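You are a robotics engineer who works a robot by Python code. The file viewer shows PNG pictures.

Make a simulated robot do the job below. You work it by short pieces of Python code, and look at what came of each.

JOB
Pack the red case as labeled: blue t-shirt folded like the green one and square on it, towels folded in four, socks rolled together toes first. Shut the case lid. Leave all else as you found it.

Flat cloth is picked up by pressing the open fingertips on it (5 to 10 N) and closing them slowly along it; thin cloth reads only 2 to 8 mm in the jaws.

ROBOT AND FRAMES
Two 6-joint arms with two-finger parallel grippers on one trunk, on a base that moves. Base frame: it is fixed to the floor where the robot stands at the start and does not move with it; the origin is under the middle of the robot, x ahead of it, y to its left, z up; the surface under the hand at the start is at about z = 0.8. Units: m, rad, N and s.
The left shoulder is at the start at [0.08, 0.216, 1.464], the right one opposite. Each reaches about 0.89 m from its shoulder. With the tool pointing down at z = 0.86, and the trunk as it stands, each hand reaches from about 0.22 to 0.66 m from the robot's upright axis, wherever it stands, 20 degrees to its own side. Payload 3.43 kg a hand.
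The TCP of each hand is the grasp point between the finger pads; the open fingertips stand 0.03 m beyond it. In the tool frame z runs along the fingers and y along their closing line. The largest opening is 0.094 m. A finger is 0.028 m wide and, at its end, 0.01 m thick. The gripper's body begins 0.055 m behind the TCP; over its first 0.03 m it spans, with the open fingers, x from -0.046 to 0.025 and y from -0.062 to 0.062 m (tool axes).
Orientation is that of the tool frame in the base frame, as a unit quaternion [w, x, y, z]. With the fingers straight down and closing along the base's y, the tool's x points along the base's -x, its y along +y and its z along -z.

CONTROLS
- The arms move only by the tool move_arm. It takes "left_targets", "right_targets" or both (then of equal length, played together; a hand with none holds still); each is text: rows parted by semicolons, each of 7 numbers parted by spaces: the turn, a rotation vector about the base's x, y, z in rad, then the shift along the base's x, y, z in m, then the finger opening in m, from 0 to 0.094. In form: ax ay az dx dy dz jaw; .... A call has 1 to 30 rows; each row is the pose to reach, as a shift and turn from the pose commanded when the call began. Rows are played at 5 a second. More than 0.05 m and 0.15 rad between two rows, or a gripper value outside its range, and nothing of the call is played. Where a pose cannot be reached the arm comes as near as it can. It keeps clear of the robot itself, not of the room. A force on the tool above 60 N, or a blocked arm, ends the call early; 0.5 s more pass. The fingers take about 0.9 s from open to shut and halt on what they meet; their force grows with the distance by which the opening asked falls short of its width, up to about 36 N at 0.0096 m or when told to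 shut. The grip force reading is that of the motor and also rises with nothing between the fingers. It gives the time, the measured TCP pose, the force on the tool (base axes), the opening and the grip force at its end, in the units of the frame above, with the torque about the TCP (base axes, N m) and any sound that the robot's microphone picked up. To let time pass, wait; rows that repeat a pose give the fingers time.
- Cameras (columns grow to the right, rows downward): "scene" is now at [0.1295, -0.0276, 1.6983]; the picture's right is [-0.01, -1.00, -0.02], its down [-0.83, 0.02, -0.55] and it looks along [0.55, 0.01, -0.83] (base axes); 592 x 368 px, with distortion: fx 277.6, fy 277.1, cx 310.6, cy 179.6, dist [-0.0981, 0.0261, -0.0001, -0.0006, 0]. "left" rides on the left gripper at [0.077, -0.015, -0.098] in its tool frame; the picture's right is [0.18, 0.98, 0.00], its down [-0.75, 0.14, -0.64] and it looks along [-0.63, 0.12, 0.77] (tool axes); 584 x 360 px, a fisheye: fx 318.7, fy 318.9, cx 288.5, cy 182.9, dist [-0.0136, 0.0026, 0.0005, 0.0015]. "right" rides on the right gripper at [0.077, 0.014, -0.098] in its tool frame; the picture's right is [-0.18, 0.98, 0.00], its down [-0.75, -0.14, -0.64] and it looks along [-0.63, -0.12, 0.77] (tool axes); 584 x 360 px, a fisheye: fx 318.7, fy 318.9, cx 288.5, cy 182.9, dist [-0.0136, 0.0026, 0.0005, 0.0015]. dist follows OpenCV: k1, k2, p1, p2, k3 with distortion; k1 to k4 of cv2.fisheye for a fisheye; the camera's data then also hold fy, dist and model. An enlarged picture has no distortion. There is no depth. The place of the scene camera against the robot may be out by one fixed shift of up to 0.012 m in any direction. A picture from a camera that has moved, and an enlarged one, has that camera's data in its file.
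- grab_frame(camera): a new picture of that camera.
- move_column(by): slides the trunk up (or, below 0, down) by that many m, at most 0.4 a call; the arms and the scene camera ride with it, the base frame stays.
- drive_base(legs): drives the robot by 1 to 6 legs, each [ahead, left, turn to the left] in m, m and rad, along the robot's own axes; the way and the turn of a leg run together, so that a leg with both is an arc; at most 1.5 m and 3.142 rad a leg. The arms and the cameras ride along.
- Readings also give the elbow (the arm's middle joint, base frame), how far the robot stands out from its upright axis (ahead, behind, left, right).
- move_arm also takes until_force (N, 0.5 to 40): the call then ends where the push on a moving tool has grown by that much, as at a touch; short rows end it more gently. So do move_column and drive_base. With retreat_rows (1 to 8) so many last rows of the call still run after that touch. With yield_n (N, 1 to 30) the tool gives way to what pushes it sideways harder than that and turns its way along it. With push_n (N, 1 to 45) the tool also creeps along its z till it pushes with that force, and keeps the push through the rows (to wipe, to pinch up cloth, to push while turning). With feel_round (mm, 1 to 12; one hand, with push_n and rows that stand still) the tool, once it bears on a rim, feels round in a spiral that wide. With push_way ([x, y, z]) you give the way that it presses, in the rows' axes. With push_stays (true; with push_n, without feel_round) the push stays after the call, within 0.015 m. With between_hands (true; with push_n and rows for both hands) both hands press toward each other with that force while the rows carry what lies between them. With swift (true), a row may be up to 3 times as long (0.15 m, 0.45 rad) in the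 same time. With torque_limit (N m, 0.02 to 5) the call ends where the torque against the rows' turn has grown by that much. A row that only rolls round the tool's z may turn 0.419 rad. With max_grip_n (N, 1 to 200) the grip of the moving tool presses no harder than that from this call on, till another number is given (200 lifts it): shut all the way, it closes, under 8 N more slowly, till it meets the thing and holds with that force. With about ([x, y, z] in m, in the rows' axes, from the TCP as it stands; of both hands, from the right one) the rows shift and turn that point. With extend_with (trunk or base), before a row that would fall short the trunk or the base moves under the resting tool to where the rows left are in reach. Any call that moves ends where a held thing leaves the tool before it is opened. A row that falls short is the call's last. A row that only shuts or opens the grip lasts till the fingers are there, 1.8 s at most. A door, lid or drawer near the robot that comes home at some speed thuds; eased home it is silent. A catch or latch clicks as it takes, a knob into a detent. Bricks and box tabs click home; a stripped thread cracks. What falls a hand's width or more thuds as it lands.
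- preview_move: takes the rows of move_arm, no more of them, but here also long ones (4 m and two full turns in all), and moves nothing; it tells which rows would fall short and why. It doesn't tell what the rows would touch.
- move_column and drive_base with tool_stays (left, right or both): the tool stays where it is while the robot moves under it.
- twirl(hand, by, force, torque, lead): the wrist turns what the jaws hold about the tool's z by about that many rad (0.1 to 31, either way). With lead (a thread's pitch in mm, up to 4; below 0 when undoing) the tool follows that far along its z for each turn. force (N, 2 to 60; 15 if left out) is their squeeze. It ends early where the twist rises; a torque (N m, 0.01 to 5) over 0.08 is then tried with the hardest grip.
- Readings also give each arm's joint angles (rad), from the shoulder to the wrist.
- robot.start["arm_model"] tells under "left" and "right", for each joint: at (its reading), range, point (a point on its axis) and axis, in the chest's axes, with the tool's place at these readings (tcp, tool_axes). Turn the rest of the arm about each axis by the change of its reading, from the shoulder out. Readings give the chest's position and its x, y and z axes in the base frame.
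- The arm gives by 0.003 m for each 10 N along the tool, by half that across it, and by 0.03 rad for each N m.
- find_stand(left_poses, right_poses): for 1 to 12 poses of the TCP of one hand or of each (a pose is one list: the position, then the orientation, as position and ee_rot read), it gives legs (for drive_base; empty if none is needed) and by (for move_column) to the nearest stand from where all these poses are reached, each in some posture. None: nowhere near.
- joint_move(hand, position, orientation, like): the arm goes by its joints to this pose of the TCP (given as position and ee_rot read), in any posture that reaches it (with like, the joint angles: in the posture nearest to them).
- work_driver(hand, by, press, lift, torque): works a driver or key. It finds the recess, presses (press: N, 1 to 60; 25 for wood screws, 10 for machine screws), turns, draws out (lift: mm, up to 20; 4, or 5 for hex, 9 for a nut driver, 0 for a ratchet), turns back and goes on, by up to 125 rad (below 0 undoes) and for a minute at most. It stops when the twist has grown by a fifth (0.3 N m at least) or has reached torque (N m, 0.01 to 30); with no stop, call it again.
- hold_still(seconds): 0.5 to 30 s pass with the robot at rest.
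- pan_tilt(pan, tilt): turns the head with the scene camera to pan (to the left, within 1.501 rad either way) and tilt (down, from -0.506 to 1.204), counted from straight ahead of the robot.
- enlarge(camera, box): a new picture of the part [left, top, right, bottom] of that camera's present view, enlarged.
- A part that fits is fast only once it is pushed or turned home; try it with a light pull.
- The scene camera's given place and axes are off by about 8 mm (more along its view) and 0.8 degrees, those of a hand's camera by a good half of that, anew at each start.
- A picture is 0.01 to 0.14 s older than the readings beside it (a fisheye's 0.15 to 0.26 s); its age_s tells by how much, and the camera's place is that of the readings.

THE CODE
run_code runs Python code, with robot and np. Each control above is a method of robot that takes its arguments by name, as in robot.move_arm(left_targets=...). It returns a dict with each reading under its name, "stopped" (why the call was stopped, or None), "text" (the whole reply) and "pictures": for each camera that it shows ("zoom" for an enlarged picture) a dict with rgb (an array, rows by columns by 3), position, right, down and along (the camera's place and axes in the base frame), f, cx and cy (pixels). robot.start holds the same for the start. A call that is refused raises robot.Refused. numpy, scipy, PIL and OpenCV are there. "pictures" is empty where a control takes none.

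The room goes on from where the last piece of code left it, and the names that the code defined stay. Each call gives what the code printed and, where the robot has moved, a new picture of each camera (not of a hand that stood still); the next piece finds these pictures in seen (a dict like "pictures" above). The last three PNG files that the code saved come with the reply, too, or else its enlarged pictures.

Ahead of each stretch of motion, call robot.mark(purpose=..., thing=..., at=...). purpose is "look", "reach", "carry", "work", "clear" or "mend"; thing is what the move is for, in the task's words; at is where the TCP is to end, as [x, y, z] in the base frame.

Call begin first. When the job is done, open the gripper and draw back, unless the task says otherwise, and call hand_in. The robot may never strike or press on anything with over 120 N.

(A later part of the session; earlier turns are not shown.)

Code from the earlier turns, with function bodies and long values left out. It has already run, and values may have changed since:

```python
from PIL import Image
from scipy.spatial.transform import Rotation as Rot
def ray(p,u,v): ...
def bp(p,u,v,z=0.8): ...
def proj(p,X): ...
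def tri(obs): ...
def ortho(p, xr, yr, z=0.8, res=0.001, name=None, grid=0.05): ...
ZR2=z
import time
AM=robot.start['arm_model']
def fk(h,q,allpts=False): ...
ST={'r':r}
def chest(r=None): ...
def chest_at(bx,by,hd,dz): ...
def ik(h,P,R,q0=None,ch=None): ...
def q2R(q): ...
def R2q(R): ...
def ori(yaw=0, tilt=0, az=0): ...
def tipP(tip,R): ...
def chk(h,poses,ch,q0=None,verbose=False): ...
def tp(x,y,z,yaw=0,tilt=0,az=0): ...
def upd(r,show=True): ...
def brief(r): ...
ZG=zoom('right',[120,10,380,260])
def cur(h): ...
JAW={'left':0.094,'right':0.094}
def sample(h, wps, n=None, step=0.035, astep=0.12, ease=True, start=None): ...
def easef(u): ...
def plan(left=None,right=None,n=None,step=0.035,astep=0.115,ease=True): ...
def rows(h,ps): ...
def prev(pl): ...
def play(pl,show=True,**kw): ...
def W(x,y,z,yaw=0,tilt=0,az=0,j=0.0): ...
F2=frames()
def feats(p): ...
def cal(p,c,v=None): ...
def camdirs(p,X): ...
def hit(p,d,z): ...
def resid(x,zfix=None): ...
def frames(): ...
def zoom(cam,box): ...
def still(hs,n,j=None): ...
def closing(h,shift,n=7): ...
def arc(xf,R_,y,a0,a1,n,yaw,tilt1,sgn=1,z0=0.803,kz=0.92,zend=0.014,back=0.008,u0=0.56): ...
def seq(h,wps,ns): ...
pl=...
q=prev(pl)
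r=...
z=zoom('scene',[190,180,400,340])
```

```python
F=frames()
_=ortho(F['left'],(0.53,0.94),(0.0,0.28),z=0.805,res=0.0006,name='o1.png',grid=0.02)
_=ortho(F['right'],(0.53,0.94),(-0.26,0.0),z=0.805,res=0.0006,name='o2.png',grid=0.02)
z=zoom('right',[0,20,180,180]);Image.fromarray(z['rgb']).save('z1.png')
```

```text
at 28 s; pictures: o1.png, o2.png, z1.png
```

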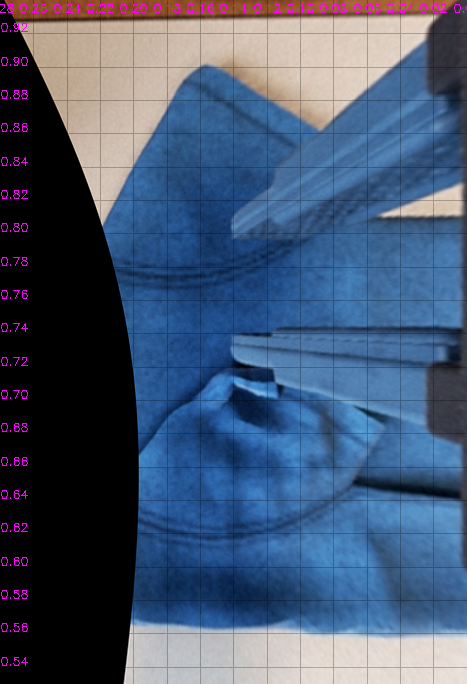

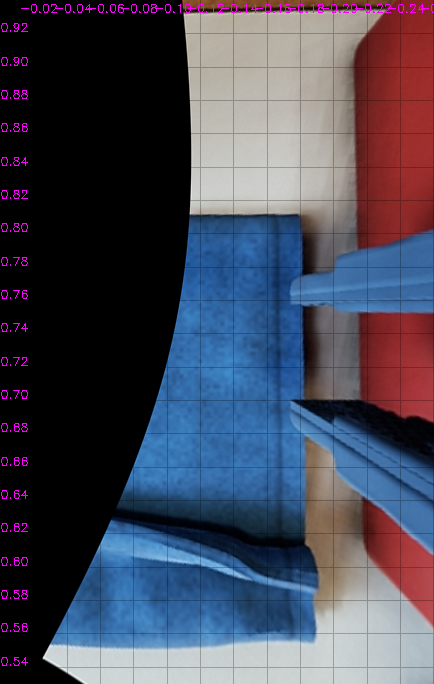

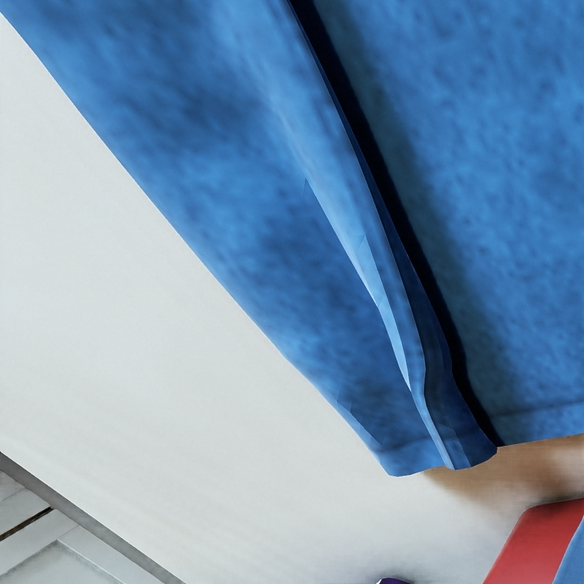

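```python
ZGc=cal(ZG,'right')
for n,uv in {'near-left':(434,168),'near-right':(97,241),'far-left':(488,456),'far-right':(234,490),'neckL':(437,480),'neckR':(302,500)}.items(): print(n,bp(ZGc,*uv,0.816))
print(tri([(cal(ZR2,'right'),298,347),(ZGc,315,356)]))
robot.mark(purpose='reach',thing='blue t-shirt, far sleeve and hem corner',at=[0.873,0.156,0.832])
pl=plan(left=[W(.86,.156,.84,-90,j=.034),W(.873,.156,.806,-90,j=.034)],right=[W(.785,-.158,.84,-90,j=.029),W(.789,-.158,.806,-90,j=.029)])
q=prev(pl)
```

```text
near-left [ 0.6588 -0.2481  0.816 ]
near-right [ 0.662  -0.4203  0.816 ]
far-left [ 0.8519 -0.2389  0.816 ]
far-right [ 0.8516 -0.4188  0.816 ]
neckL [ 0.8687 -0.2758  0.816 ]
neckR [ 0.871  -0.3744  0.816 ]
(array([ 0.7473, -0.3298,  0.8216]), [0.00017938665077264952, 0.00017938665077260566])
PREVIEW left hand would fall short: row 4, 5 (row 4: the arm is stretched; short by 0.016 m and 0.0 rad; the last pose is in reach with the trunk moved by -0.2 m; with extend_with the robot looks for a place from which the rows are in reach)
at 28 s; pictures: scene
```

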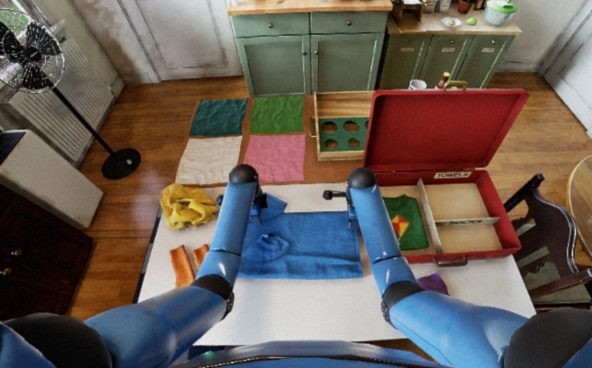

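```python
r=upd(robot.move_column(by=-0.08,tool_stays='both'),False);print(r['stopped'],r['chest position'])
pl=plan(left=[W(.86,.156,.84,-90,j=.034),W(.873,.156,.804,-90,j=.034)],right=[W(.785,-.158,.84,-90,j=.029),W(.789,-.158,.804,-90,j=.029)],n=6)
q=prev(pl)
if 'every row is in reach' in q['text']:
    r=play(pl)
    r=play(still(['left','right'],5),push_n=7)
```

```text
None [0.2262, -0.0222, 1.3892]
PREVIEW every row is in reach
t=31.1 stop=None
 l p=[0.8732 0.1567 0.8335] tip=[0.8732 0.1566 0.8035] F=[-1.8, -0.4, 0.1] w=0.0333 g=0.0 q=[-0.07  0.72  0.    0.64  0.02 -1.36 -1.5 ]
 r p=[ 0.7893 -0.1579  0.8337] tip=[ 0.7894 -0.1579  0.8037] F=[-0.2, 0.2, 1.1] w=0.0289 g=0.0 q=[-0.16  0.39  0.    1.23 -0.02 -1.61  1.73]
  > left joints allow a turn about the tool's z of: [1.396, -4.363]
  > right joints allow a turn about the tool's z of: [1.222, -4.712]
t=32.8 stop=None
 l p=[0.8732 0.1565 0.8324] tip=[0.8733 0.1565 0.8024] F=[-1.5, 0.9, 7.4] w=0.0333 g=0.6 q=[-0.07  0.73  0.    0.62  0.02 -1.34 -1.5 ]
 r p=[ 0.7892 -0.1577  0.8322] tip=[ 0.7894 -0.1578  0.8022] F=[-0.4, -0.3, 8.0] w=0.0289 g=0.1 q=[-0.16  0.4   0.    1.21 -0.02 -1.6   1.73]
  > left joints allow a turn about the tool's z of: [1.396, -4.363]
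  > right joints allow a turn about the tool's z of: [1.222, -4.712]
at 33 s; pictures: scene, right, left
```

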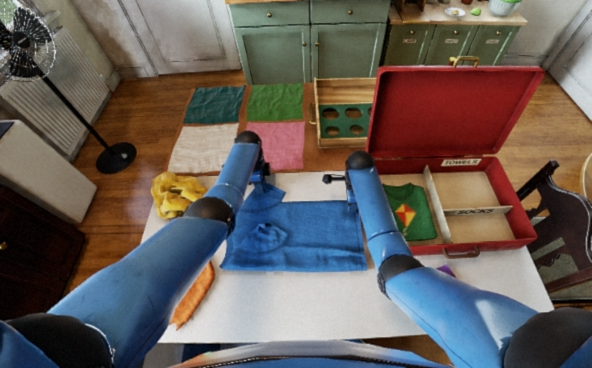

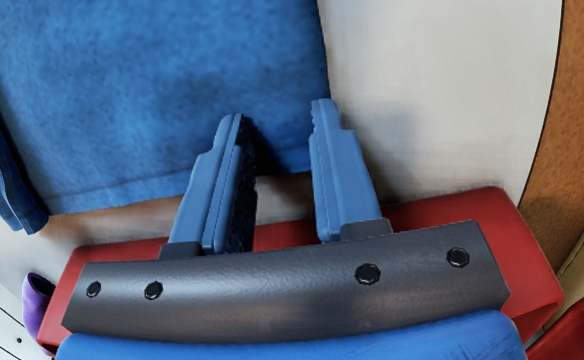

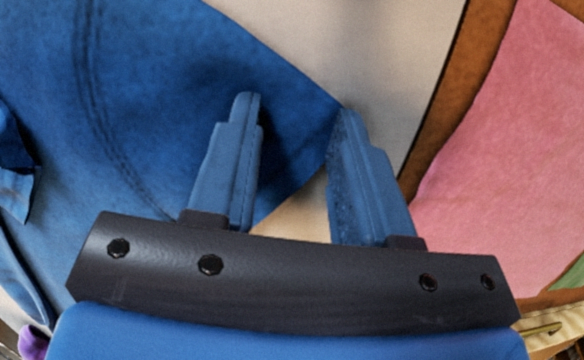

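```python
z=zoom('left',[400,130,584,330]);Image.fromarray(z['rgb']).save('z1.png')
robot.mark(purpose='work',thing='blue t-shirt: fold the far side in',at=[0.625,0.156,0.84])
r=play({'left':closing('left',[-0.0155,0,0]),'right':closing('right',[-0.013,0,0])},push_n=7)
def flip(h,end,height,n,yaw,tilt1,az,u0=0.3,j=0.0):
    P,R=cur(h);t0=P+0.03*R[:,2];end=np.array(end,float);out=[]
    for i in range(n):
        u=easef((i+1)/n);s=0.6*u+0.4*(1-np.cos(np.pi*u))/2
        p=t0+(end-t0)*s;p[2]=t0[2]+(end[2]-t0[2])*min(1,2*u)+height*np.sin(np.pi*u)
        out.append(W(*p,yaw,tilt1*max(0,(u-u0)/(1-u0)),az,j))
    return out
pl={'left':flip('left',[.643,.156,.824],.078,15,-90,42,0),'right':flip('right',[.700,-.158,.818],.018,15,-90,42,0)}
q=prev(pl)
if 'every row is in reach' in q['text'] and min(r['left_width'],r['right_width'])>0.0012: r=play(pl)
z=zoom('scene',[190,170,400,330]);_=ortho(z,(0.5,0.95),(-0.25,0.35),z=0.807,res=0.0008,name='o1.png')
```

```text
t=34.9 stop=None
 l p=[0.8589 0.156  0.8326] tip=[0.859  0.156  0.8026] F=[1.6, 0.2, 5.5] w=0.0048 g=7.2 q=[-0.08  0.65  0.    0.78  0.01 -1.41 -1.5 ]
 r p=[ 0.7774 -0.1577  0.8321] tip=[ 0.7776 -0.1577  0.8021] F=[1.0, -1.0, 8.5] w=0.0041 g=35.7 q=[-0.16  0.36  0.    1.27 -0.02 -1.62  1.73]
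  > left joints allow a turn about the tool's z of: [1.396, -4.363]
  > right joints allow a turn about the tool's z of: [1.222, -4.712]
PREVIEW every row is in reach
t=39.2 stop=None
 l p=[0.621  0.1551 0.8438] tip=[0.641  0.1552 0.8215] F=[1.0, 0.5, -0.3] w=0.0041 g=4.0 q=[-0.24 -0.46  0.    1.99 -0.21 -0.81 -1.23]
 r p=[ 0.6798 -0.158   0.8369] tip=[ 0.7    -0.1581  0.8147] F=[0.2, -2.1, 1.8] w=0.0037 g=36.0 q=[-0.3  -0.28  0.    1.86 -0.28 -0.87  1.96]
  > left joints allow a turn about the tool's z of: [1.745, -4.189]
  > right joints allow a turn about the tool's z of: [1.047, -4.887]
at 39 s; pictures: scene, right, left, z1.png, o1.png
```

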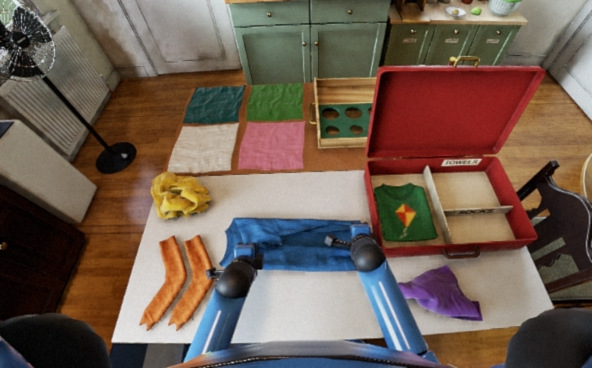

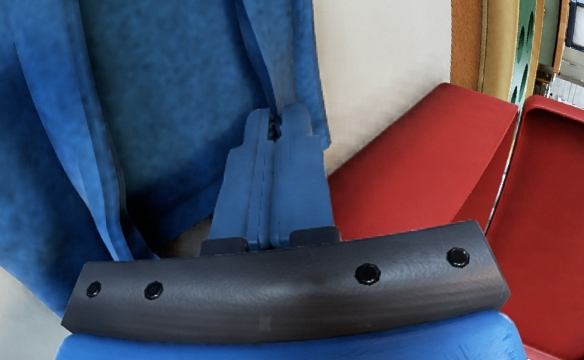

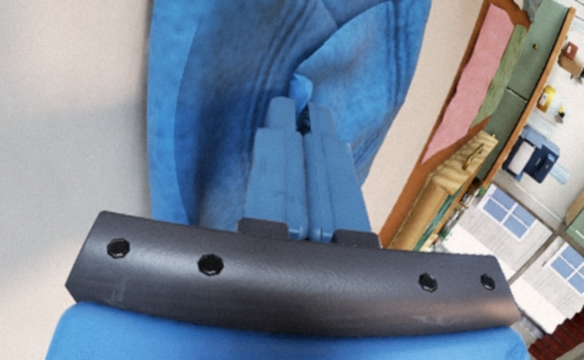

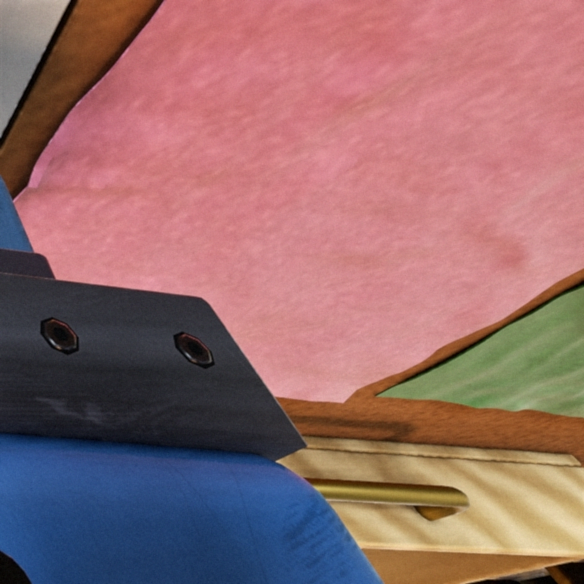

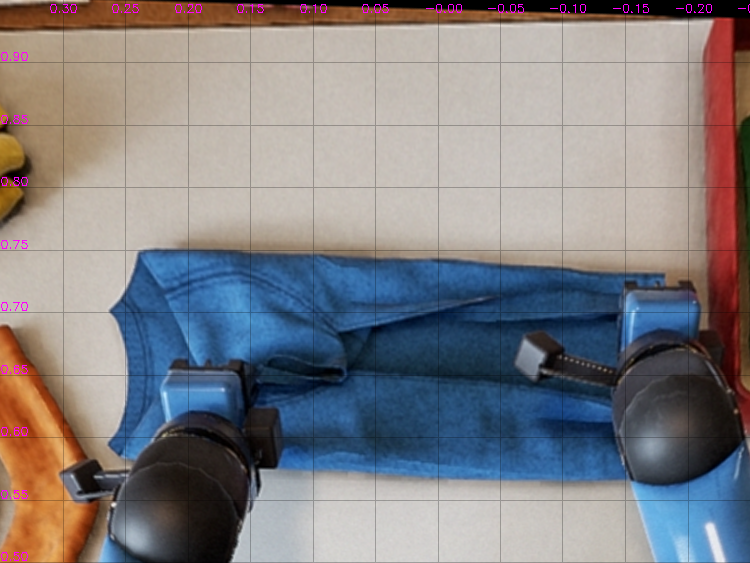

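```python
pl={'left':seq('left',[W(.627,.156,.823,-90,40,0,0.0),W(.620,.156,.826,-90,22,0,.028),W(.585,.158,.824,-90,0,0,.028),W(.55,.20,.90,-90,0,0,.036)],[2,3,3,4]),
    'right':seq('right',[W(.700,-.158,.816,-90,36,0,0.0),W(.692,-.158,.816,-90,18,0,.026),W(.655,-.158,.813,-90,0,0,.026),W(.62,-.15,.87,-90,0,0,.026)],[2,3,3,4])}
q=prev(pl)
robot.mark(purpose='clear',thing='blue t-shirt',at=[0.55,0.2,0.93])
if 'every row is in reach' in q['text']: r=play(pl)
z=zoom('scene',[190,170,400,330]);_=ortho(z,(0.5,0.85),(-0.25,0.35),z=0.807,res=0.0008,name='o1.png')
```

```text
PREVIEW left hand would fall short: row 12 (row 12: joint 5 at its end (1 is at the shoulder); short by 0.01 m and 0.0 rad; the last pose is in reach with the trunk moved by 0.05 m; with extend_with the robot looks for a place from which the rows are in reach)
at 39 s; pictures: scene, o1.png
```

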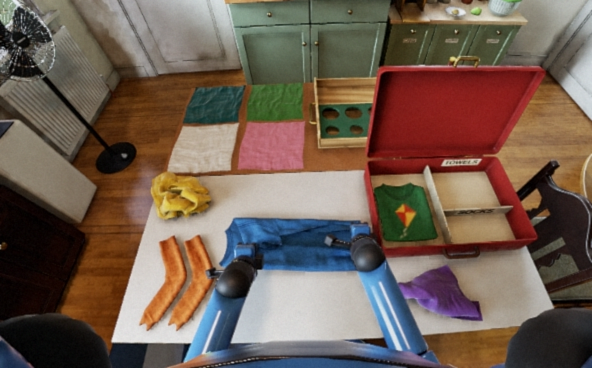

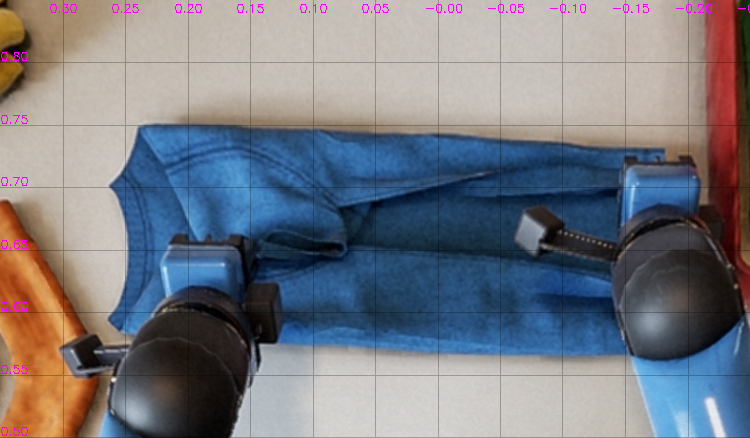

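```python
def go(pl,**kw):
    q=robot.preview_move(**{h+'_targets':rows(h,ps if len(ps)<=30 else [ps[int(i)] for i in np.linspace(0,len(ps)-1,30)]) for h,ps in pl.items()})
    if 'every row is in reach' in q['text']: return play(pl,**kw)
    print('NOT PLAYED:',q['text']); raise RuntimeError('preview')
pl={'left':seq('left',[W(.627,.156,.823,-90,40,0,0.0),W(.620,.156,.826,-90,22,0,.028),W(.585,.158,.824,-90,0,0,.028),W(.56,.21,.875,-90,0,0,.036)],[2,3,3,3]),
    'right':seq('right',[W(.700,-.158,.816,-90,36,0,0.0),W(.692,-.158,.816,-90,18,0,.026),W(.655,-.158,.813,-90,0,0,.026),W(.61,-.15,.865,-90,0,0,.026)],[2,3,3,3])}
r=go(pl)
z=zoom('scene',[190,170,400,330]);_=ortho(z,(0.5,0.85),(-0.25,0.35),z=0.807,res=0.0008,name='o1.png')
```

```text
t=42.6 stop=None
 l p=[0.5609 0.2114 0.9036] tip=[0.5609 0.2113 0.8736] F=[-0.8, 0.9, 0.4] w=0.0363 g=0.0 q=[ 0.06 -0.25  0.    2.18  0.02 -1.93 -1.62]
 r p=[ 0.6089 -0.1505  0.8949] tip=[ 0.6087 -0.1503  0.8649] F=[0.3, -1.2, 1.2] w=0.0259 g=0.1 q=[-0.26 -0.08  0.    2.02 -0.01 -1.94  1.83]
  > left joints allow a turn about the tool's z of: [1.396, -4.538]
  > right joints allow a turn about the tool's z of: [1.222, -4.712]
at 43 s; pictures: scene, right, left, o1.png
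```

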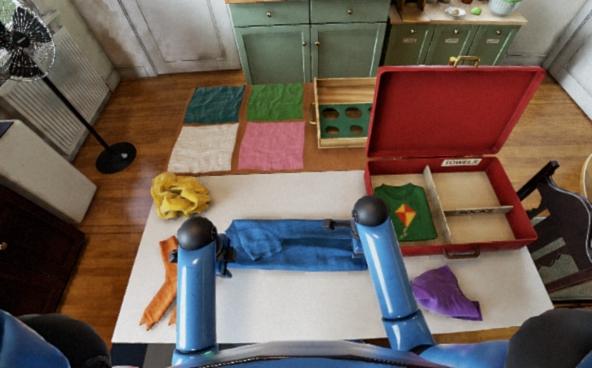

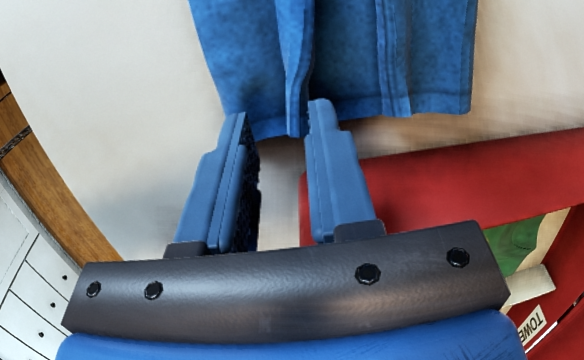

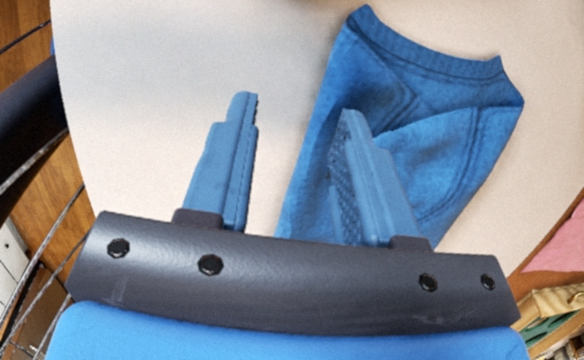

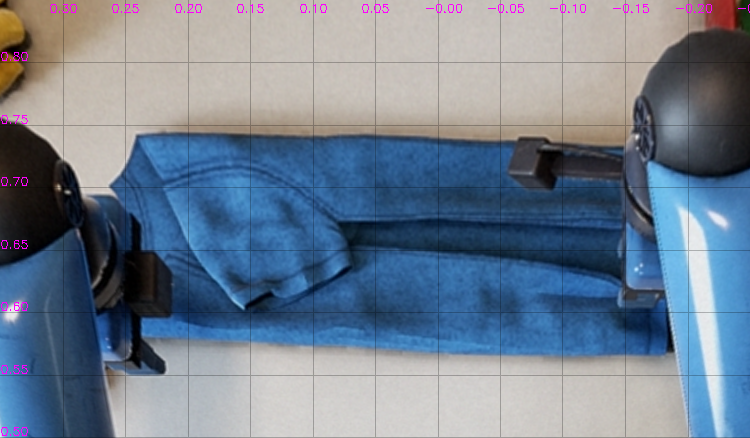

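```python
F=frames()
_=ortho(F['left'],(0.53,0.80),(0.0,0.30),z=0.808,res=0.0005,name='o1.png',grid=0.02)
_=ortho(F['right'],(0.53,0.80),(-0.26,0.0),z=0.808,res=0.0005,name='o2.png',grid=0.02)
z=zoom('left',[300,0,540,200]);Image.fromarray(z['rgb']).save('z1.png')
```

```text
at 43 s; pictures: o1.png, o2.png, z1.png
```

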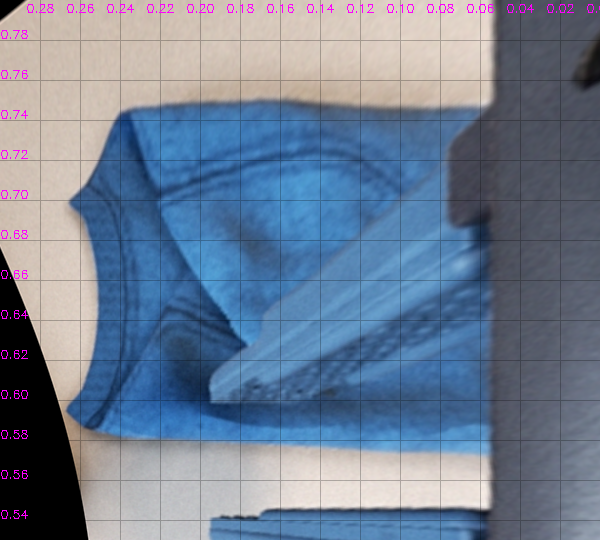

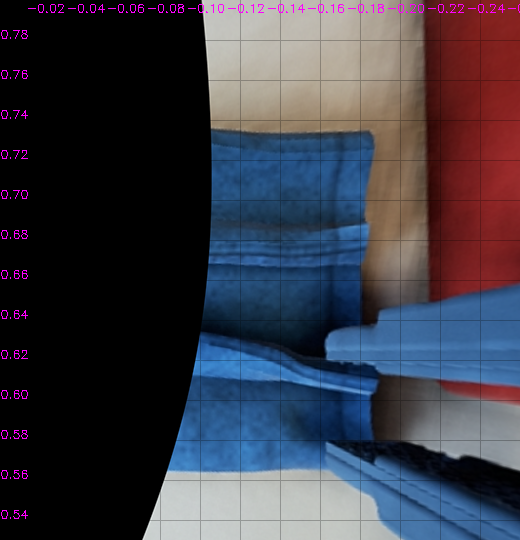

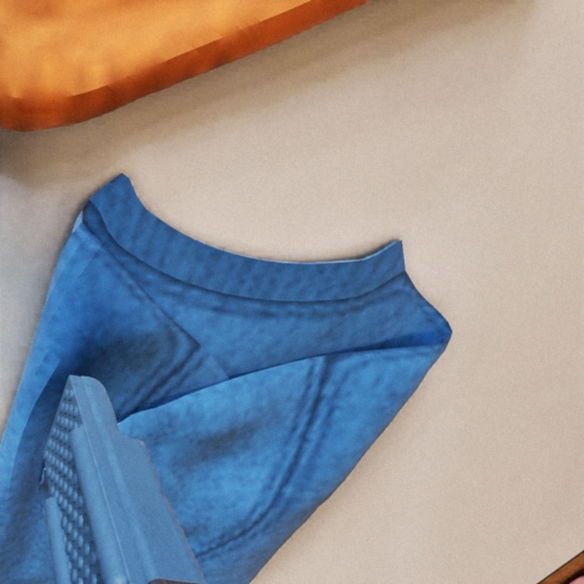

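```python
robot.mark(purpose='work',thing='blue t-shirt: smooth the curled hem corner',at=[0.645,-0.158,0.842])
pl={'right':seq('right',[W(.580,-.158,.825,-90,j=.013),W(.582,-.158,.8125,-90,j=.013),W(.645,-.158,.811,-90,j=.013),W(.645,-.150,.865,-90,j=.013)],[3,1,5,3])}
r=go(pl)
F=frames()
_=ortho(F['right'],(0.53,0.80),(-0.26,0.0),z=0.808,res=0.0005,name='o2.png',grid=0.02)
z=zoom('scene',[190,170,400,330]);_=ortho(z,(0.5,0.85),(-0.25,0.35),z=0.807,res=0.0008,name='o1.png')
```

```text
t=45.5 stop=None
 l p=[0.5605 0.2112 0.9034] tip=[0.5605 0.2111 0.8734] F=[-1.1, 0.6, 1.2] w=0.0363 g=0.0 q=[ 0.06 -0.25  0.    2.19  0.02 -1.92 -1.62]
 r p=[ 0.6452 -0.1494  0.8954] tip=[ 0.6452 -0.1494  0.8654] F=[0.9, -0.1, 0.6] w=0.0129 g=0.1 q=[-0.24  0.01  0.    1.92 -0.02 -1.93  1.81]
  > right joints allow a turn about the tool's z of: [1.222, -4.712]
at 45 s; pictures: scene, right, o2.png, o1.png
```

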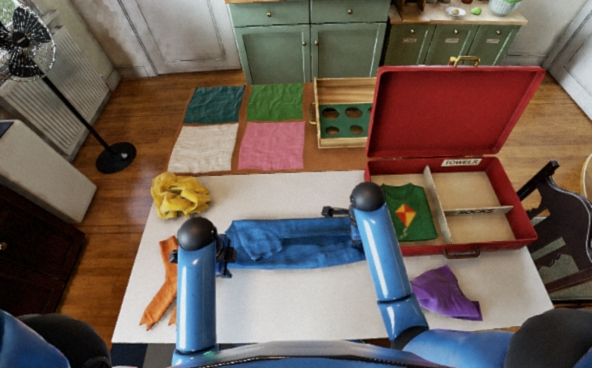

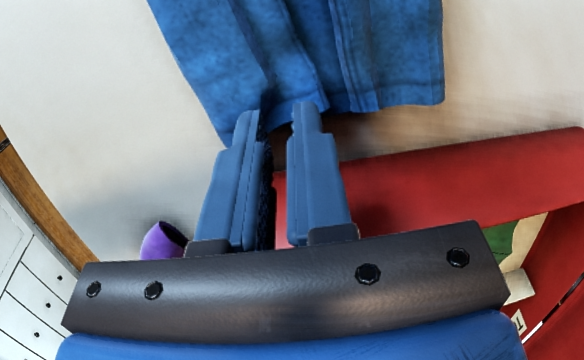

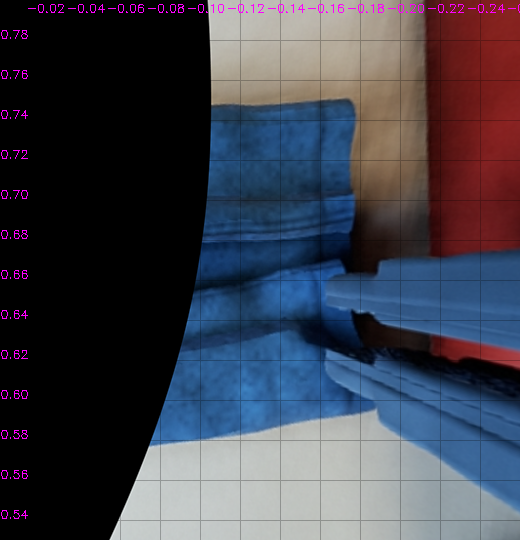

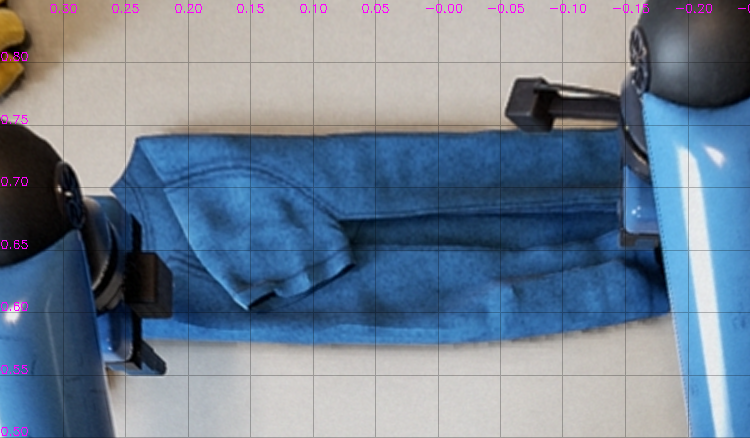

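```python
def stand():
    r=ST['r'];b=r['robot x, y, heading'];return np.array([b[0],b[1],b[2],r['chest position'][2]-1.4672])
def tovirt(P,R,v):
    s=stand();Rv=Rot.from_rotvec([0,0,v[2]]).as_matrix();Rs=Rot.from_rotvec([0,0,s[2]]).as_matrix()
    return Rs@Rv.T@(np.array(P)-[v[0],v[1],v[3]])+[s[0],s[1],s[3]],Rs@Rv.T@R
def vprev(pl,v):
    p2={h:[tovirt(P,R,v)+(j,) for P,R,j in ps] for h,ps in pl.items()}
    return robot.preview_move(**{h+'_targets':rows(h,ps) for h,ps in p2.items()})['text']
def segd(a0,a1,b0,b1):
    t=np.linspace(0,1,12)[:,None];A=a0+(a1-a0)*t;B=b0+(b1-b0)*t
    return np.sqrt(((A[:,None]-B[None])**2).sum(2)).min()
def caps(h,q,ch,P,R):
    c,C=ch;p,Rt,pts=fk(h,q,True);pts=[C@x+c+np.array([0.009,-0.015,0])*(i>=5) for i,x in enumerate(pts)]
    return [(pts[1],pts[3],0.06),(pts[4],pts[5],0.047),(pts[5],P-0.11*R[:,2],0.047),
            (P-0.07*R[:,2]-0.01*R[:,0]-0.03*R[:,1],P-0.07*R[:,2]-0.01*R[:,0]+0.03*R[:,1],0.038),(P-0.11*R[:,2]+0.03*R[:,0],P-0.11*R[:,2]+0.08*R[:,0],0.02)]
def clear2(pl,v,q0):
    ch=chest_at(*v);q=dict(q0);worst=[0,9,9]
    for i in range(len(pl['left'])):
        cs={}
        for h in pl:
            P,R,_=pl[h][i];q[h],e,m=ik(h,P+np.array([-0.009,0.015,0]),R,q[h],ch)
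            if e>0.002: return [e,0,0]
            worst[1]=min(worst[1],m);cs[h]=caps(h,q[h],ch,P,R)
        worst[2]=min(worst[2],min(segd(a[0],a[1],b[0],b[1])-a[2]-b[2] for a in cs['left'] for b in cs['right']))
    return worst
def lean(yaw,vx,vy):
    # fingers lean by vx degrees toward +x and vy degrees toward +y
    return Rot.from_rotvec([np.radians(vy),0,0]).as_matrix()@Rot.from_rotvec([0,-np.radians(vx),0]).as_matrix()@ori(yaw)
def WL(x,y,z,yaw,vx=0,vy=0,j=0.0): R=lean(yaw,vx,vy);return (tipP([x,y,z],R),R,j)
res_=[]
t=time.time()
for v in [(x,y,np.radians(hd),dz) for x,y in [(0.21,0.1),(0.21,0.18),(0.18,0.23),(0.15,0.27)] for hd in [0,-20,-40,-60] for dz in [-0.02,-0.08]]:
    pl={'left':[WL(.728,-.15,.802,180,0,0),WL(.722,.03,.96,180,0,-15),WL(.716,.22,.83,180,0,-35)],
        'right':[WL(.615,-.15,.802,0,12,0),WL(.609,.03,.96,0,25,-15),WL(.603,.22,.83,0,25,-35)]}
    w=clear2(pl,v,{'left':np.array([-0.5,0.4,0,1.2,0,-1.6,-2.5]),'right':np.array([-0.3,0.3,0,1.3,0,-1.6,0.3])})
    print(np.round(v,2),np.round(w,3))
print(time.time()-t)
```

```text
[ 0.21  0.1   0.   -0.02] [0.046 0.    0.   ]
[ 0.21  0.1   0.   -0.08] [0.021 0.    0.   ]
[ 0.21  0.1  -0.35 -0.02] [0.063 0.    0.   ]
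[ 0.21  0.1  -0.35 -0.08] [0.007 0.    0.   ]
[ 0.21  0.1  -0.7  -0.02] [0.092 0.    0.   ]
[ 0.21  0.1  -0.7  -0.08] [0.018 0.    0.   ]
[ 0.21  0.1  -1.05 -0.02] [0.13 0.   0.  ]
[ 0.21  0.1  -1.05 -0.08] [0.027 0.    0.   ]
[ 0.21  0.18  0.   -0.02] [0.087 0.    0.   ]
[ 0.21  0.18  0.   -0.08] [0.062 0.    0.   ]
[ 0.21  0.18 -0.35 -0.02] [0.037 0.    0.   ]
[ 0.21  0.18 -0.35 -0.08] [0.012 0.    0.   ]
[ 0.21  0.18 -0.7  -0.02] [0.057 0.    0.   ]
[ 0.21  0.18 -0.7  -0.08] [0.008 0.    0.   ]
[ 0.21  0.18 -1.05 -0.02] [0.094 0.    0.   ]
[ 0.21  0.18 -1.05 -0.08] [0.017 0.    0.   ]
[ 0.18  0.23  0.   -0.02] [0.127 0.    0.   ]
[ 0.18  0.23  0.   -0.08] [0.103 0.    0.   ]
[ 0.18  0.23 -0.35 -0.02] [0.076 0.    0.   ]
[ 0.18  0.23 -0.35 -0.08] [0.051 0.    0.   ]
[ 0.18  0.23 -0.7  -0.02] [0.023 0.    0.   ]
[ 0.18  0.23 -0.7  -0.08] [0.021 0.    0.   ]
[ 0.18  0.23 -1.05 -0.02] [0.007 0.    0.   ]
[ 0.18  0.23 -1.05 -0.08] [0.011 0.    0.   ]
[ 0.15  0.27  0.   -0.02] [0.164 0.    0.   ]
[ 0.15  0.27  0.   -0.08] [0.139 0.    0.   ]
[ 0.15  0.27 -0.35 -0.02] [0.11 0.   0.  ]
[ 0.15  0.27 -0.35 -0.08] [0.085 0.    0.   ]
[ 0.15  0.27 -0.7  -0.02] [0.055 0.    0.   ]
[ 0.15  0.27 -0.7  -0.08] [0.03 0.   0.  ]
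[ 0.15  0.27 -1.05 -0.02] [0.006 0.    0.   ]
[ 0.15  0.27 -1.05 -0.08] [0.008 0.    0.   ]
0.8088154792785645
at 45 s; pictures: none, as the robot has not moved
```

```python
OFF=np.array([-0.009,0.015,0])
def solve(h,w,ch,q0):
    best=None
    for qq in q0:
        q,e,m=ik(h,w[0]+OFF,w[1],qq,ch)
        if e<0.001: return q,m
    return None,0
def seeds(h,P,yaw,v):
    c,C=chest_at(*v);sh=C@np.array(AM[h]['point'][1])+c;d=np.array(P)-sh
    a=np.arctan2(d[1],d[0])-v[2];s=1 if h=='left' else -1
    return [np.array([s*a,0.2,0,1.4,0,-1.6,np.clip(s*(np.radians(yaw)-a-v[2]),-2.9,2.9)])]
def bestlean(v,L,Rr,vy,lvs,rvs,yl=-180,yr=0):
    ch=chest_at(*v);A=[];B=[]
    for vx in lvs:
        w=WL(*L,yl,vx,vy);q,m=solve('left',w,ch,seeds('left',L,yl,v))
        if q is not None and m>0.04 and q[3]>0.45: A.append((vx,caps('left',q,ch,w[0],w[1])))
    for vx in rvs:
        w=WL(*Rr,yr,vx,vy);q,m=solve('right',w,ch,seeds('right',Rr,yr,v))
        if q is not None and m>0.04 and q[3]>0.45: B.append((vx,caps('right',q,ch,w[0],w[1])))
    out=[]
    for a,ca in A:
        for b,cb in B:
            d=min(segd(p[0],p[1],q[0],q[1])-p[2]-q[2] for p in ca for q in cb)
            if d>0.018: out.append((abs(a)+abs(b),a,b,round(d,3)))
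    return min(out)[1:] if out else None
t=time.time()
for v in [(x,y,np.radians(hd),dz) for x,y in [(0.21,0.0),(0.21,0.1),(0.21,0.18),(0.16,0.26)] for hd in [0,-20,-35,-50] for dz in [-0.03,-0.12]]:
    lv=[-15,-8,0,8,16];rv=[0,8,16,24,32,40]
    print(np.round(v,2),bestlean(v,(.728,-.15,.802),(.615,-.15,.802),0,lv,rv),bestlean(v,(.722,.03,.95),(.609,.03,.95),-10,lv,rv),bestlean(v,(.716,.22,.83),(.603,.22,.83),-30,lv,rv),bestlean(v,(.72,.07,.805),(.60,.07,.805),0,lv,rv))
print(time.time()-t)
```

```text
[ 0.21  0.    0.   -0.03] (8, 24, np.float64(0.036)) None None (0, 40, np.float64(0.023))
[ 0.21  0.    0.   -0.12] (-8, 8, np.float64(0.019)) None None None
[ 0.21  0.   -0.35 -0.03] (-8, 8, np.float64(0.023)) None None (-8, 40, np.float64(0.021))
[ 0.21  0.   -0.35 -0.12] (-8, 8, np.float64(0.019)) None None None
[ 0.21  0.   -0.61 -0.03] (-8, 8, np.float64(0.018)) None None None
[ 0.21  0.   -0.61 -0.12] (-15, 8, np.float64(0.027)) None None None
[ 0.21  0.   -0.87 -0.03] (-15, 8, np.float64(0.019)) None None None
[ 0.21  0.   -0.87 -0.12] (-8, 16, np.float64(0.02)) None None None
[ 0.21  0.1   0.   -0.03] None (-15, 16, np.float64(0.02)) None (-8, 16, np.float64(0.02))
[ 0.21  0.1   0.   -0.12] (8, 16, np.float64(0.019)) None None (-15, 16, np.float64(0.019))
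[ 0.21  0.1  -0.35 -0.03] (0, 8, np.float64(0.021)) (0, 32, np.float64(0.025)) None (0, 24, np.float64(0.018))
[ 0.21  0.1  -0.35 -0.12] (-15, 0, np.float64(0.03)) None None (0, 32, np.float64(0.022))
[ 0.21  0.1  -0.61 -0.03] (0, 8, np.float64(0.018)) (0, 40, np.float64(0.023)) None (0, 32, np.float64(0.024))
[ 0.21  0.1  -0.61 -0.12] (-15, 0, np.float64(0.029)) None None (0, 40, np.float64(0.021))
[ 0.21  0.1  -0.87 -0.03] (-15, 0, np.float64(0.025)) None None (-8, 40, np.float64(0.027))
[ 0.21  0.1  -0.87 -0.12] (-15, 0, np.float64(0.024)) None None None
[ 0.21  0.18  0.   -0.03] None (-15, 8, np.float64(0.024)) None (-8, 8, np.float64(0.027))
[ 0.21  0.18  0.   -0.12] None (8, 32, np.float64(0.026)) None (-15, 8, np.float64(0.028))
[ 0.21  0.18 -0.35 -0.03] None (-8, 16, np.float64(0.032)) None (-8, 8, np.float64(0.018))
[ 0.21  0.18 -0.35 -0.12] (8, 16, np.float64(0.028)) None None (-15, 8, np.float64(0.027))
[ 0.21  0.18 -0.61 -0.03] (0, 8, np.float64(0.029)) (0, 24, np.float64(0.03)) None (0, 16, np.float64(0.019))
[ 0.21  0.18 -0.61 -0.12] (-8, 0, np.float64(0.022)) None None (-8, 16, np.float64(0.025))
[ 0.21  0.18 -0.87 -0.03] (-8, 0, np.float64(0.021)) (0, 24, np.float64(0.018)) None (0, 24, np.float64(0.025))
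[ 0.21  0.18 -0.87 -0.12] (-8, 0, np.float64(0.02)) None None (0, 32, np.float64(0.028))
[ 0.16  0.26  0.   -0.03] None (0, 16, np.float64(0.025)) (8, 40, np.float64(0.025)) None
[ 0.16  0.26  0.   -0.12] None (0, 24, np.float64(0.041)) (-8, 40, np.float64(0.024)) (8, 24, np.float64(0.034))
[ 0.16  0.26 -0.35 -0.03] None (-8, 8, np.float64(0.023)) None (0, 16, np.float64(0.037))
[ 0.16  0.26 -0.35 -0.12] None (0, 24, np.float64(0.039)) None (-15, 0, np.float64(0.02))
[ 0.16  0.26 -0.61 -0.03] None (-8, 8, np.float64(0.021)) None (-15, 0, np.float64(0.02))
[ 0.16  0.26 -0.61 -0.12] None (16, 40, np.float64(0.023)) None (-8, 8, np.float64(0.022))
[ 0.16  0.26 -0.87 -0.03] None (-8, 16, np.float64(0.03)) None (0, 16, np.float64(0.022))
[ 0.16  0.26 -0.87 -0.12] (-8, 0, np.float64(0.022)) None None (-8, 16, np.float64(0.029))
14.729425430297852
at 45 s; pictures: none, as the robot has not moved
```

```python
def room(xb,yb,d=0.85):
    z=stand()[3]+1.464
    def ps(s):
        a=[xb+0.08,yb+s*(0.216+d),z]+R2q(ori(s*90,90,s*90));b=[xb+0.08+d,yb+s*0.216,z]+R2q(ori(0,90,0))
        return [a,b]
    q=robot.find_stand(left_poses=ps(1),right_poses=ps(-1))
    if q['legs'] is None: return None
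    s=stand();L=np.array(q['legs']).reshape(-1,3).sum(0);return tuple(np.round([s[0]+L[0],s[1]+L[1],L[2]],2).tolist())
s=stand();print(s)
for dx in [0.075,0,-0.075,-0.15]:
    print(round(s[0]+dx,3),[(round(s[1]+dy,2),room(s[0]+dx,s[1]+dy)) for dy in [-0.525,-0.45,-0.375,-0.3,0.075,0.15,0.225,0.3,0.375,0.45]])
p=cal(F2['left'],'left')
for z in [0.15,0.25,0.35]: print(z,[bp(p,u,v,z)[:2]-[0.148,-0.003] for u,v in [(118,103),(150,125),(185,137),(215,139)]])
```

```text
[ 0.2102  0.0018 -0.002  -0.0781]
0.285 [(np.float64(-0.52), None), (np.float64(-0.45), None), (np.float64(-0.37), None), (np.float64(-0.3), None), (np.float64(0.08), None), (np.float64(0.15), None), (np.float64(0.23), None), (np.float64(0.3), None), (np.float64(0.38), None), (np.float64(0.45), None)]
0.21 [(np.float64(-0.52), None), (np.float64(-0.45), None), (np.float64(-0.37), (0.21, -0.37, 0.0)), (np.float64(-0.3), (0.21, -0.3, 0.0)), (np.float64(0.08), (0.21, 0.08, 0.0)), (np.float64(0.15), (0.21, 0.15, 0.0)), (np.float64(0.23), None), (np.float64(0.3), None), (np.float64(0.38), None), (np.float64(0.45), None)]
0.135 [(np.float64(-0.52), (0.14, -0.52, 0.0)), (np.float64(-0.45), (0.14, -0.45, 0.0)), (np.float64(-0.37), (0.14, -0.37, 0.0)), (np.float64(-0.3), (0.14, -0.3, 0.0)), (np.float64(0.08), (0.14, 0.08, 0.0)), (np.float64(0.15), (0.14, 0.15, 0.0)), (np.float64(0.23), (0.14, 0.23, 0.0)), (np.float64(0.3), (0.14, 0.3, 0.0)), (np.float64(0.38), None), (np.float64(0.45), None)]
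0.06 [(np.float64(-0.52), (0.06, -0.52, 0.0)), (np.float64(-0.45), (0.06, -0.45, 0.0)), (np.float64(-0.37), (0.06, -0.37, 0.0)), (np.float64(-0.3), (0.06, -0.3, 0.0)), (np.float64(0.08), (0.06, 0.08, 0.0)), (np.float64(0.15), (0.06, 0.15, 0.0)), (np.float64(0.23), (0.06, 0.23, 0.0)), (np.float64(0.3), (0.06, 0.3, 0.0)), (np.float64(0.38), (0.06, 0.38, 0.0)), (np.float64(0.45), (0.06, 0.45, 0.0))]
0.15 [array([-0.2107, -0.2428]), array([-0.1021, -0.3112]), array([ 0.0159, -0.34  ]), array([ 0.1132, -0.3328])]
0.25 [array([-0.1551, -0.1867]), array([-0.0597, -0.2467]), array([ 0.0439, -0.2721]), array([ 0.1294, -0.2657])]
0.35 [array([-0.0995, -0.1306]), array([-0.0173, -0.1822]), array([ 0.072 , -0.2041]), array([ 0.1456, -0.1986])]
at 45 s; pictures: scene
```

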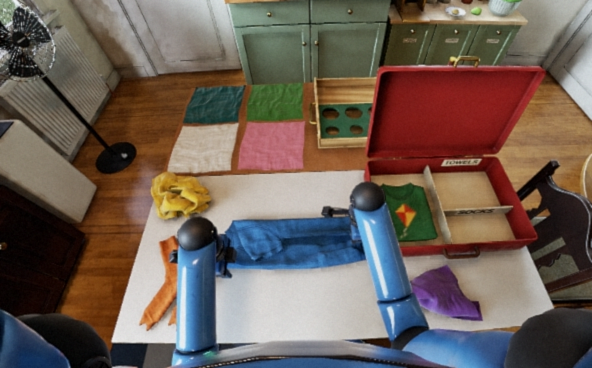

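```python
t=time.time()
lv=[-15,-8,0,8,16,24];rv=[0,8,16,24,32,40]
for v in [(x,y,np.radians(hd),dz) for x,y in [(0.14,0.3),(0.10,0.36),(0.06,0.44)] for hd in [10,0,-12,-25] for dz in [-0.03,-0.09,-0.15]]:
    f=lambda o: None if o is None else (o[0],o[1],float(o[2]))
    print(np.round(v,2),[f(bestlean(v,(.716,.22,.83),(.603,.22,.83),vy,lv,rv)) for vy in (-10,-30)],f(bestlean(v,(.718,.13,.92),(.606,.13,.92),-10,lv,rv)),f(bestlean(v,(.72,.07,.805),(.60,.07,.805),0,lv,rv)))
print(time.time()-t)
# mirrored: right hand far, left hand near
def bestlean2(v,L,Rr,vy,lvs,rvs): return bestlean(v,L,Rr,vy,lvs,rvs,yl=0,yr=180)
for v in [(0.21,y,np.radians(hd),dz) for y in [-0.37,-0.25,-0.12,0] for hd in [0,20,35] for dz in [-0.03,-0.08]]:
    print(np.round(v,2),f(bestlean2(v,(.615,-.15,.802),(.728,-.15,.802),0,rv,lv)),f(bestlean2(v,(.609,.03,.95),(.722,.03,.95),-10,rv,lv)),f(bestlean2(v,(.603,.22,.83),(.716,.22,.83),-30,rv,lv)))
```

```text
[ 0.14  0.3   0.17 -0.03] [(8, 32, 0.034), (8, 32, 0.024)] (8, 32, 0.04) None
[ 0.14  0.3   0.17 -0.09] [(0, 32, 0.035), (0, 32, 0.02)] (0, 24, 0.029) None
[ 0.14  0.3   0.17 -0.15] [(-8, 24, 0.019), (-8, 32, 0.021)] (0, 24, 0.026) None
[ 0.14  0.3   0.   -0.03] [(0, 24, 0.022), (8, 40, 0.041)] (0, 24, 0.033) None
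[ 0.14  0.3   0.   -0.09] [(-15, 16, 0.023), (-8, 32, 0.027)] (-8, 16, 0.025) None
[ 0.14  0.3   0.   -0.15] [(-8, 24, 0.019), (-8, 32, 0.018)] (0, 24, 0.027) (16, 32, 0.04)
[ 0.14  0.3  -0.21 -0.03] [(-15, 16, 0.024), (0, 32, 0.019)] (-15, 8, 0.019) None
[ 0.14  0.3  -0.21 -0.09] [(-8, 24, 0.019), (0, 40, 0.029)] (-8, 16, 0.026) (8, 16, 0.019)
[ 0.14  0.3  -0.21 -0.15] [(-8, 24, 0.018), (0, 40, 0.027)] (0, 24, 0.027) (0, 16, 0.035)
[ 0.14  0.3  -0.44 -0.03] [(0, 32, 0.025), (0, 40, 0.029)] (-15, 8, 0.018) (8, 16, 0.021)
[ 0.14  0.3  -0.44 -0.09] [(0, 32, 0.019), (-8, 40, 0.024)] (-8, 16, 0.025) (-8, 8, 0.033)
[ 0.14  0.3  -0.44 -0.15] [(-8, 32, 0.024), (0, 40, 0.02)] (8, 40, 0.023) (-15, 0, 0.024)
[ 0.1   0.36  0.17 -0.03] [None, (24, 40, 0.031)] None None
[ 0.1   0.36  0.17 -0.09] [(16, 32, 0.018), (8, 32, 0.032)] (24, 40, 0.027) None
[ 0.1   0.36  0.17 -0.15] [(8, 32, 0.027), (0, 32, 0.035)] (16, 32, 0.021) None
[ 0.1   0.36  0.   -0.03] [(16, 32, 0.026), (8, 32, 0.043)] (16, 32, 0.031) None
[ 0.1   0.36  0.   -0.09] [(8, 32, 0.033), (0, 32, 0.041)] (8, 24, 0.022) None
[ 0.1   0.36  0.   -0.15] [(0, 24, 0.021), (-8, 24, 0.019)] (0, 24, 0.038) None
[ 0.1   0.36 -0.21 -0.03] [(0, 24, 0.036), (0, 24, 0.021)] (0, 16, 0.021) None
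[ 0.1   0.36 -0.21 -0.09] [(-8, 16, 0.019), (-8, 24, 0.02)] (0, 16, 0.018) None
[ 0.1   0.36 -0.21 -0.15] [(0, 24, 0.019), (0, 32, 0.024)] (0, 24, 0.035) (24, 32, 0.024)
[ 0.1   0.36 -0.44 -0.03] [(0, 24, 0.023), (-8, 24, 0.021)] (0, 16, 0.018) None
[ 0.1   0.36 -0.44 -0.09] [(-15, 16, 0.021), (0, 32, 0.019)] (-15, 8, 0.026) (16, 24, 0.025)
[ 0.1   0.36 -0.44 -0.15] [(-15, 16, 0.021), (0, 32, 0.02)] (-8, 16, 0.032) (8, 16, 0.018)
[ 0.06  0.44  0.17 -0.03] [None, None] None None
[ 0.06  0.44  0.17 -0.09] [None, None] None None
[ 0.06  0.44  0.17 -0.15] [None, (24, 40, 0.026)] None None
[ 0.06  0.44  0.   -0.03] [None, None] None None
[ 0.06  0.44  0.   -0.09] [None, (24, 40, 0.032)] None None
[ 0.06  0.44  0.   -0.15] [(24, 40, 0.027), (8, 32, 0.04)] None None
[ 0.06  0.44 -0.21 -0.03] [None, (16, 32, 0.034)] None None
[ 0.06  0.44 -0.21 -0.09] [(16, 32, 0.028), (8, 32, 0.04)] (24, 40, 0.035) None
[ 0.06  0.44 -0.21 -0.15] [(8, 24, 0.018), (0, 24, 0.023)] (16, 32, 0.031) None
[ 0.06  0.44 -0.44 -0.03] [(8, 24, 0.027), (0, 24, 0.04)] (8, 24, 0.035) None
[ 0.06  0.44 -0.44 -0.09] [(0, 24, 0.036), (0, 24, 0.022)] (0, 16, 0.027) None
[ 0.06  0.44 -0.44 -0.15] [(-8, 16, 0.026), (0, 24, 0.019)] (0, 16, 0.025) None
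18.96938943862915
[ 0.21 -0.37  0.   -0.03] None None None
[ 0.21 -0.37  0.   -0.08] (32, 24, 0.018) None None
[ 0.21 -0.37  0.35 -0.03] (16, 0, 0.04) None None
[ 0.21 -0.37  0.35 -0.08] (8, -8, 0.027) None None
[ 0.21 -0.37  0.61 -0.03] (0, -15, 0.02) None None
[ 0.21 -0.37  0.61 -0.08] (8, -8, 0.024) (24, 16, 0.025) None
[ 0.21 -0.25  0.   -0.03] (24, 0, 0.04) None None
[ 0.21 -0.25  0.   -0.08] (16, -8, 0.021) (40, 24, 0.035) None
[ 0.21 -0.25  0.35 -0.03] (16, -8, 0.021) (16, 0, 0.041) None
[ 0.21 -0.25  0.35 -0.08] (24, 0, 0.021) (16, 0, 0.034) None
[ 0.21 -0.25  0.61 -0.03] (24, 0, 0.021) (8, -8, 0.034) None
[ 0.21 -0.25  0.61 -0.08] (24, -8, 0.023) (40, 16, 0.02) None
[ 0.21 -0.12  0.   -0.03] (24, -15, 0.026) (16, -8, 0.034) None
[ 0.21 -0.12  0.   -0.08] (32, -15, 0.026) (16, -8, 0.025) None
[ 0.21 -0.12  0.35 -0.03] (32, -15, 0.024) (24, 0, 0.02) None
[ 0.21 -0.12  0.35 -0.08] None None None
[ 0.21 -0.12  0.61 -0.03] None None None
[ 0.21 -0.12  0.61 -0.08] None None None
[ 0.21  0.    0.   -0.03] None None None
[ 0.21  0.    0.   -0.08] None None None
[ 0.21  0.    0.35 -0.03] None None None
[ 0.21  0.    0.35 -0.08] None None None
[ 0.21  0.    0.61 -0.03] None None (24, 16, 0.026)
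[ 0.21  0.    0.61 -0.08] None None (8, 0, 0.021)
at 45 s; pictures: none, as the robot has not moved
```

```python
def hemfold(u,y0=-0.137,y1=0.222,xl=(.728,.716),xr_=(.617,.603)):
    s=0.6*u+0.4*(1-np.cos(np.pi*u))/2
    y=y0+(y1-y0)*s;z=0.802+0.028*min(1,2*u)+0.135*np.sin(np.pi*u)
    vy=np.interp(u,[0,0.15,.5,1],[0,0,-10,-22])
    return {'left':WL(xl[0]+(xl[1]-xl[0])*u,y,z,-180,np.interp(u,[0,.5,1],[-4,0,-4]),vy),
            'right':WL(xr_[0]+(xr_[1]-xr_[0])*u,y,z,0,np.interp(u,[0,.5,1],[8,27,33]),vy)}
def hp(us,**k): ps=[hemfold(u,**k) for u in us];return {h:[p[h] for p in ps] for h in ['left','right']}
VA=(0.205,0.15,np.radians(-28),-0.04);VB=(0.135,0.30,np.radians(-20),-0.04)
for v,us in [(VA,np.linspace(0,.5,6)),(VB,np.linspace(.5,1,6))]:
    for u in us:
        pl=hp([u]);print(round(u,2),np.round(clear2(pl,v,{h:seeds(h,pl[h][0][0],-180 if h=='left' else 0,v)[0] for h in pl}),3))
def lead(pl,v,dz=0.0):
    # preview lead-in: from the present pose to the first pose, in two steps
    return pl
pl=hp(np.linspace(0,.5,6))
pre={'left':[WL(.68,0.05,.88,-150,0,0)],'right':[WL(.57,-.17,.88,-30,8,0)]}
print(vprev({h:pre[h]+pl[h] for h in pl},VA))
pl=hp(np.linspace(.5,1,6))
pre={'left':[WL(.62,0.3,.90,-150,0,0)],'right':[WL(.55,0.0,.90,-30,20,0)]}
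print(vprev({h:pre[h]+pl[h] for h in pl},VB))
```

```text
0.0 [0.    0.468 0.035]
0.1 [0.    0.432 0.037]
0.2 [0.    0.252 0.037]
0.3 [0.    0.133 0.035]
0.4 [0.    0.055 0.03 ]
0.5 [0.   0.02 0.02]
0.5 [0.    0.328 0.053]
0.6 [0.    0.279 0.048]
0.7 [0.    0.283 0.042]
0.8 [0.    0.33  0.035]
0.9 [0.    0.277 0.025]
1.0 [0.    0.161 0.021]
every row is in reach
every row is in reach
at 45 s; pictures: scene
```

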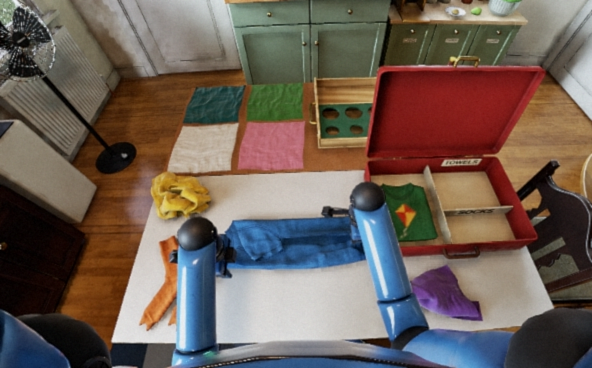

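```python
def leg_to(v):
    s=stand();d=np.array(v[:2])-s[:2];th=v[2]-s[2];a=-(s[2]+th/2)
    k=1 if abs(th)<1e-3 else (th/2)/np.sin(th/2)
    return [float(k*(np.cos(a)*d[0]-np.sin(a)*d[1])),float(k*(np.sin(a)*d[0]+np.cos(a)*d[1])),float(th)]
robot.mark(purpose='reach',thing='blue t-shirt hem',at=[0.728,-0.15,0.86])
r=upd(robot.move_column(by=0.04),False)
print(leg_to(VA))
r=upd(robot.drive_base(legs=[leg_to(VA)]));print(stand())
pl=plan(left=[WL(.70,0.02,.88,-155,0,0,.03),WL(.728,-.147,.845,-180,-4,0,.03)],right=[WL(.56,-.16,.875,-50,4,0,.03),WL(.617,-.147,.845,0,8,0,.03)])
r=go(pl)
F=frames()
_=ortho(F['left'],(0.55,0.80),(-0.26,0.0),z=0.808,res=0.0005,name='o1.png',grid=0.02)
_=ortho(F['right'],(0.55,0.80),(-0.26,0.0),z=0.808,res=0.0005,name='o2.png',grid=0.02)
```

```text
[-0.041448753232591326, 0.14391504074931558, -0.4866921905584123]
t=48.7 stop=None
 l p=[0.614  0.1727 0.943 ] tip=[0.614  0.1726 0.913 ] F=[0.7, 0.6, -0.7] w=0.0363 g=0.1 q=[ 0.   -0.22  0.    2.17  0.   -1.94 -1.57]
 r p=[ 0.5207 -0.1864  0.9352] tip=[ 0.5207 -0.1865  0.9052] F=[0.3, -0.6, 0.9] w=0.0129 g=0.2 q=[-0.2   0.03  0.    1.89 -0.   -1.92  1.76]
[ 0.2078  0.143  -0.488  -0.0379]
t=53.7 stop=None
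 l p=[ 0.729  -0.149   0.8757] tip=[ 0.727  -0.1489  0.8458] F=[0.1, 0.8, -0.1] w=0.0300 g=0.1 q=[-0.4   0.77  0.    0.56  0.05 -1.37 -2.26]
 r p=[ 0.6121 -0.1487  0.8749] tip=[ 0.6163 -0.1486  0.8452] F=[-0.3, -0.4, 1.2] w=0.0300 g=0.0 q=[-0.32  0.15  0.    1.54  0.02 -1.55 -0.16]
  > left joints allow a turn about the tool's z of: [0.698, -5.236]
  > right joints allow a turn about the tool's z of: [3.142, -2.793]
at 54 s; pictures: scene, right, left, o1.png, o2.png
```

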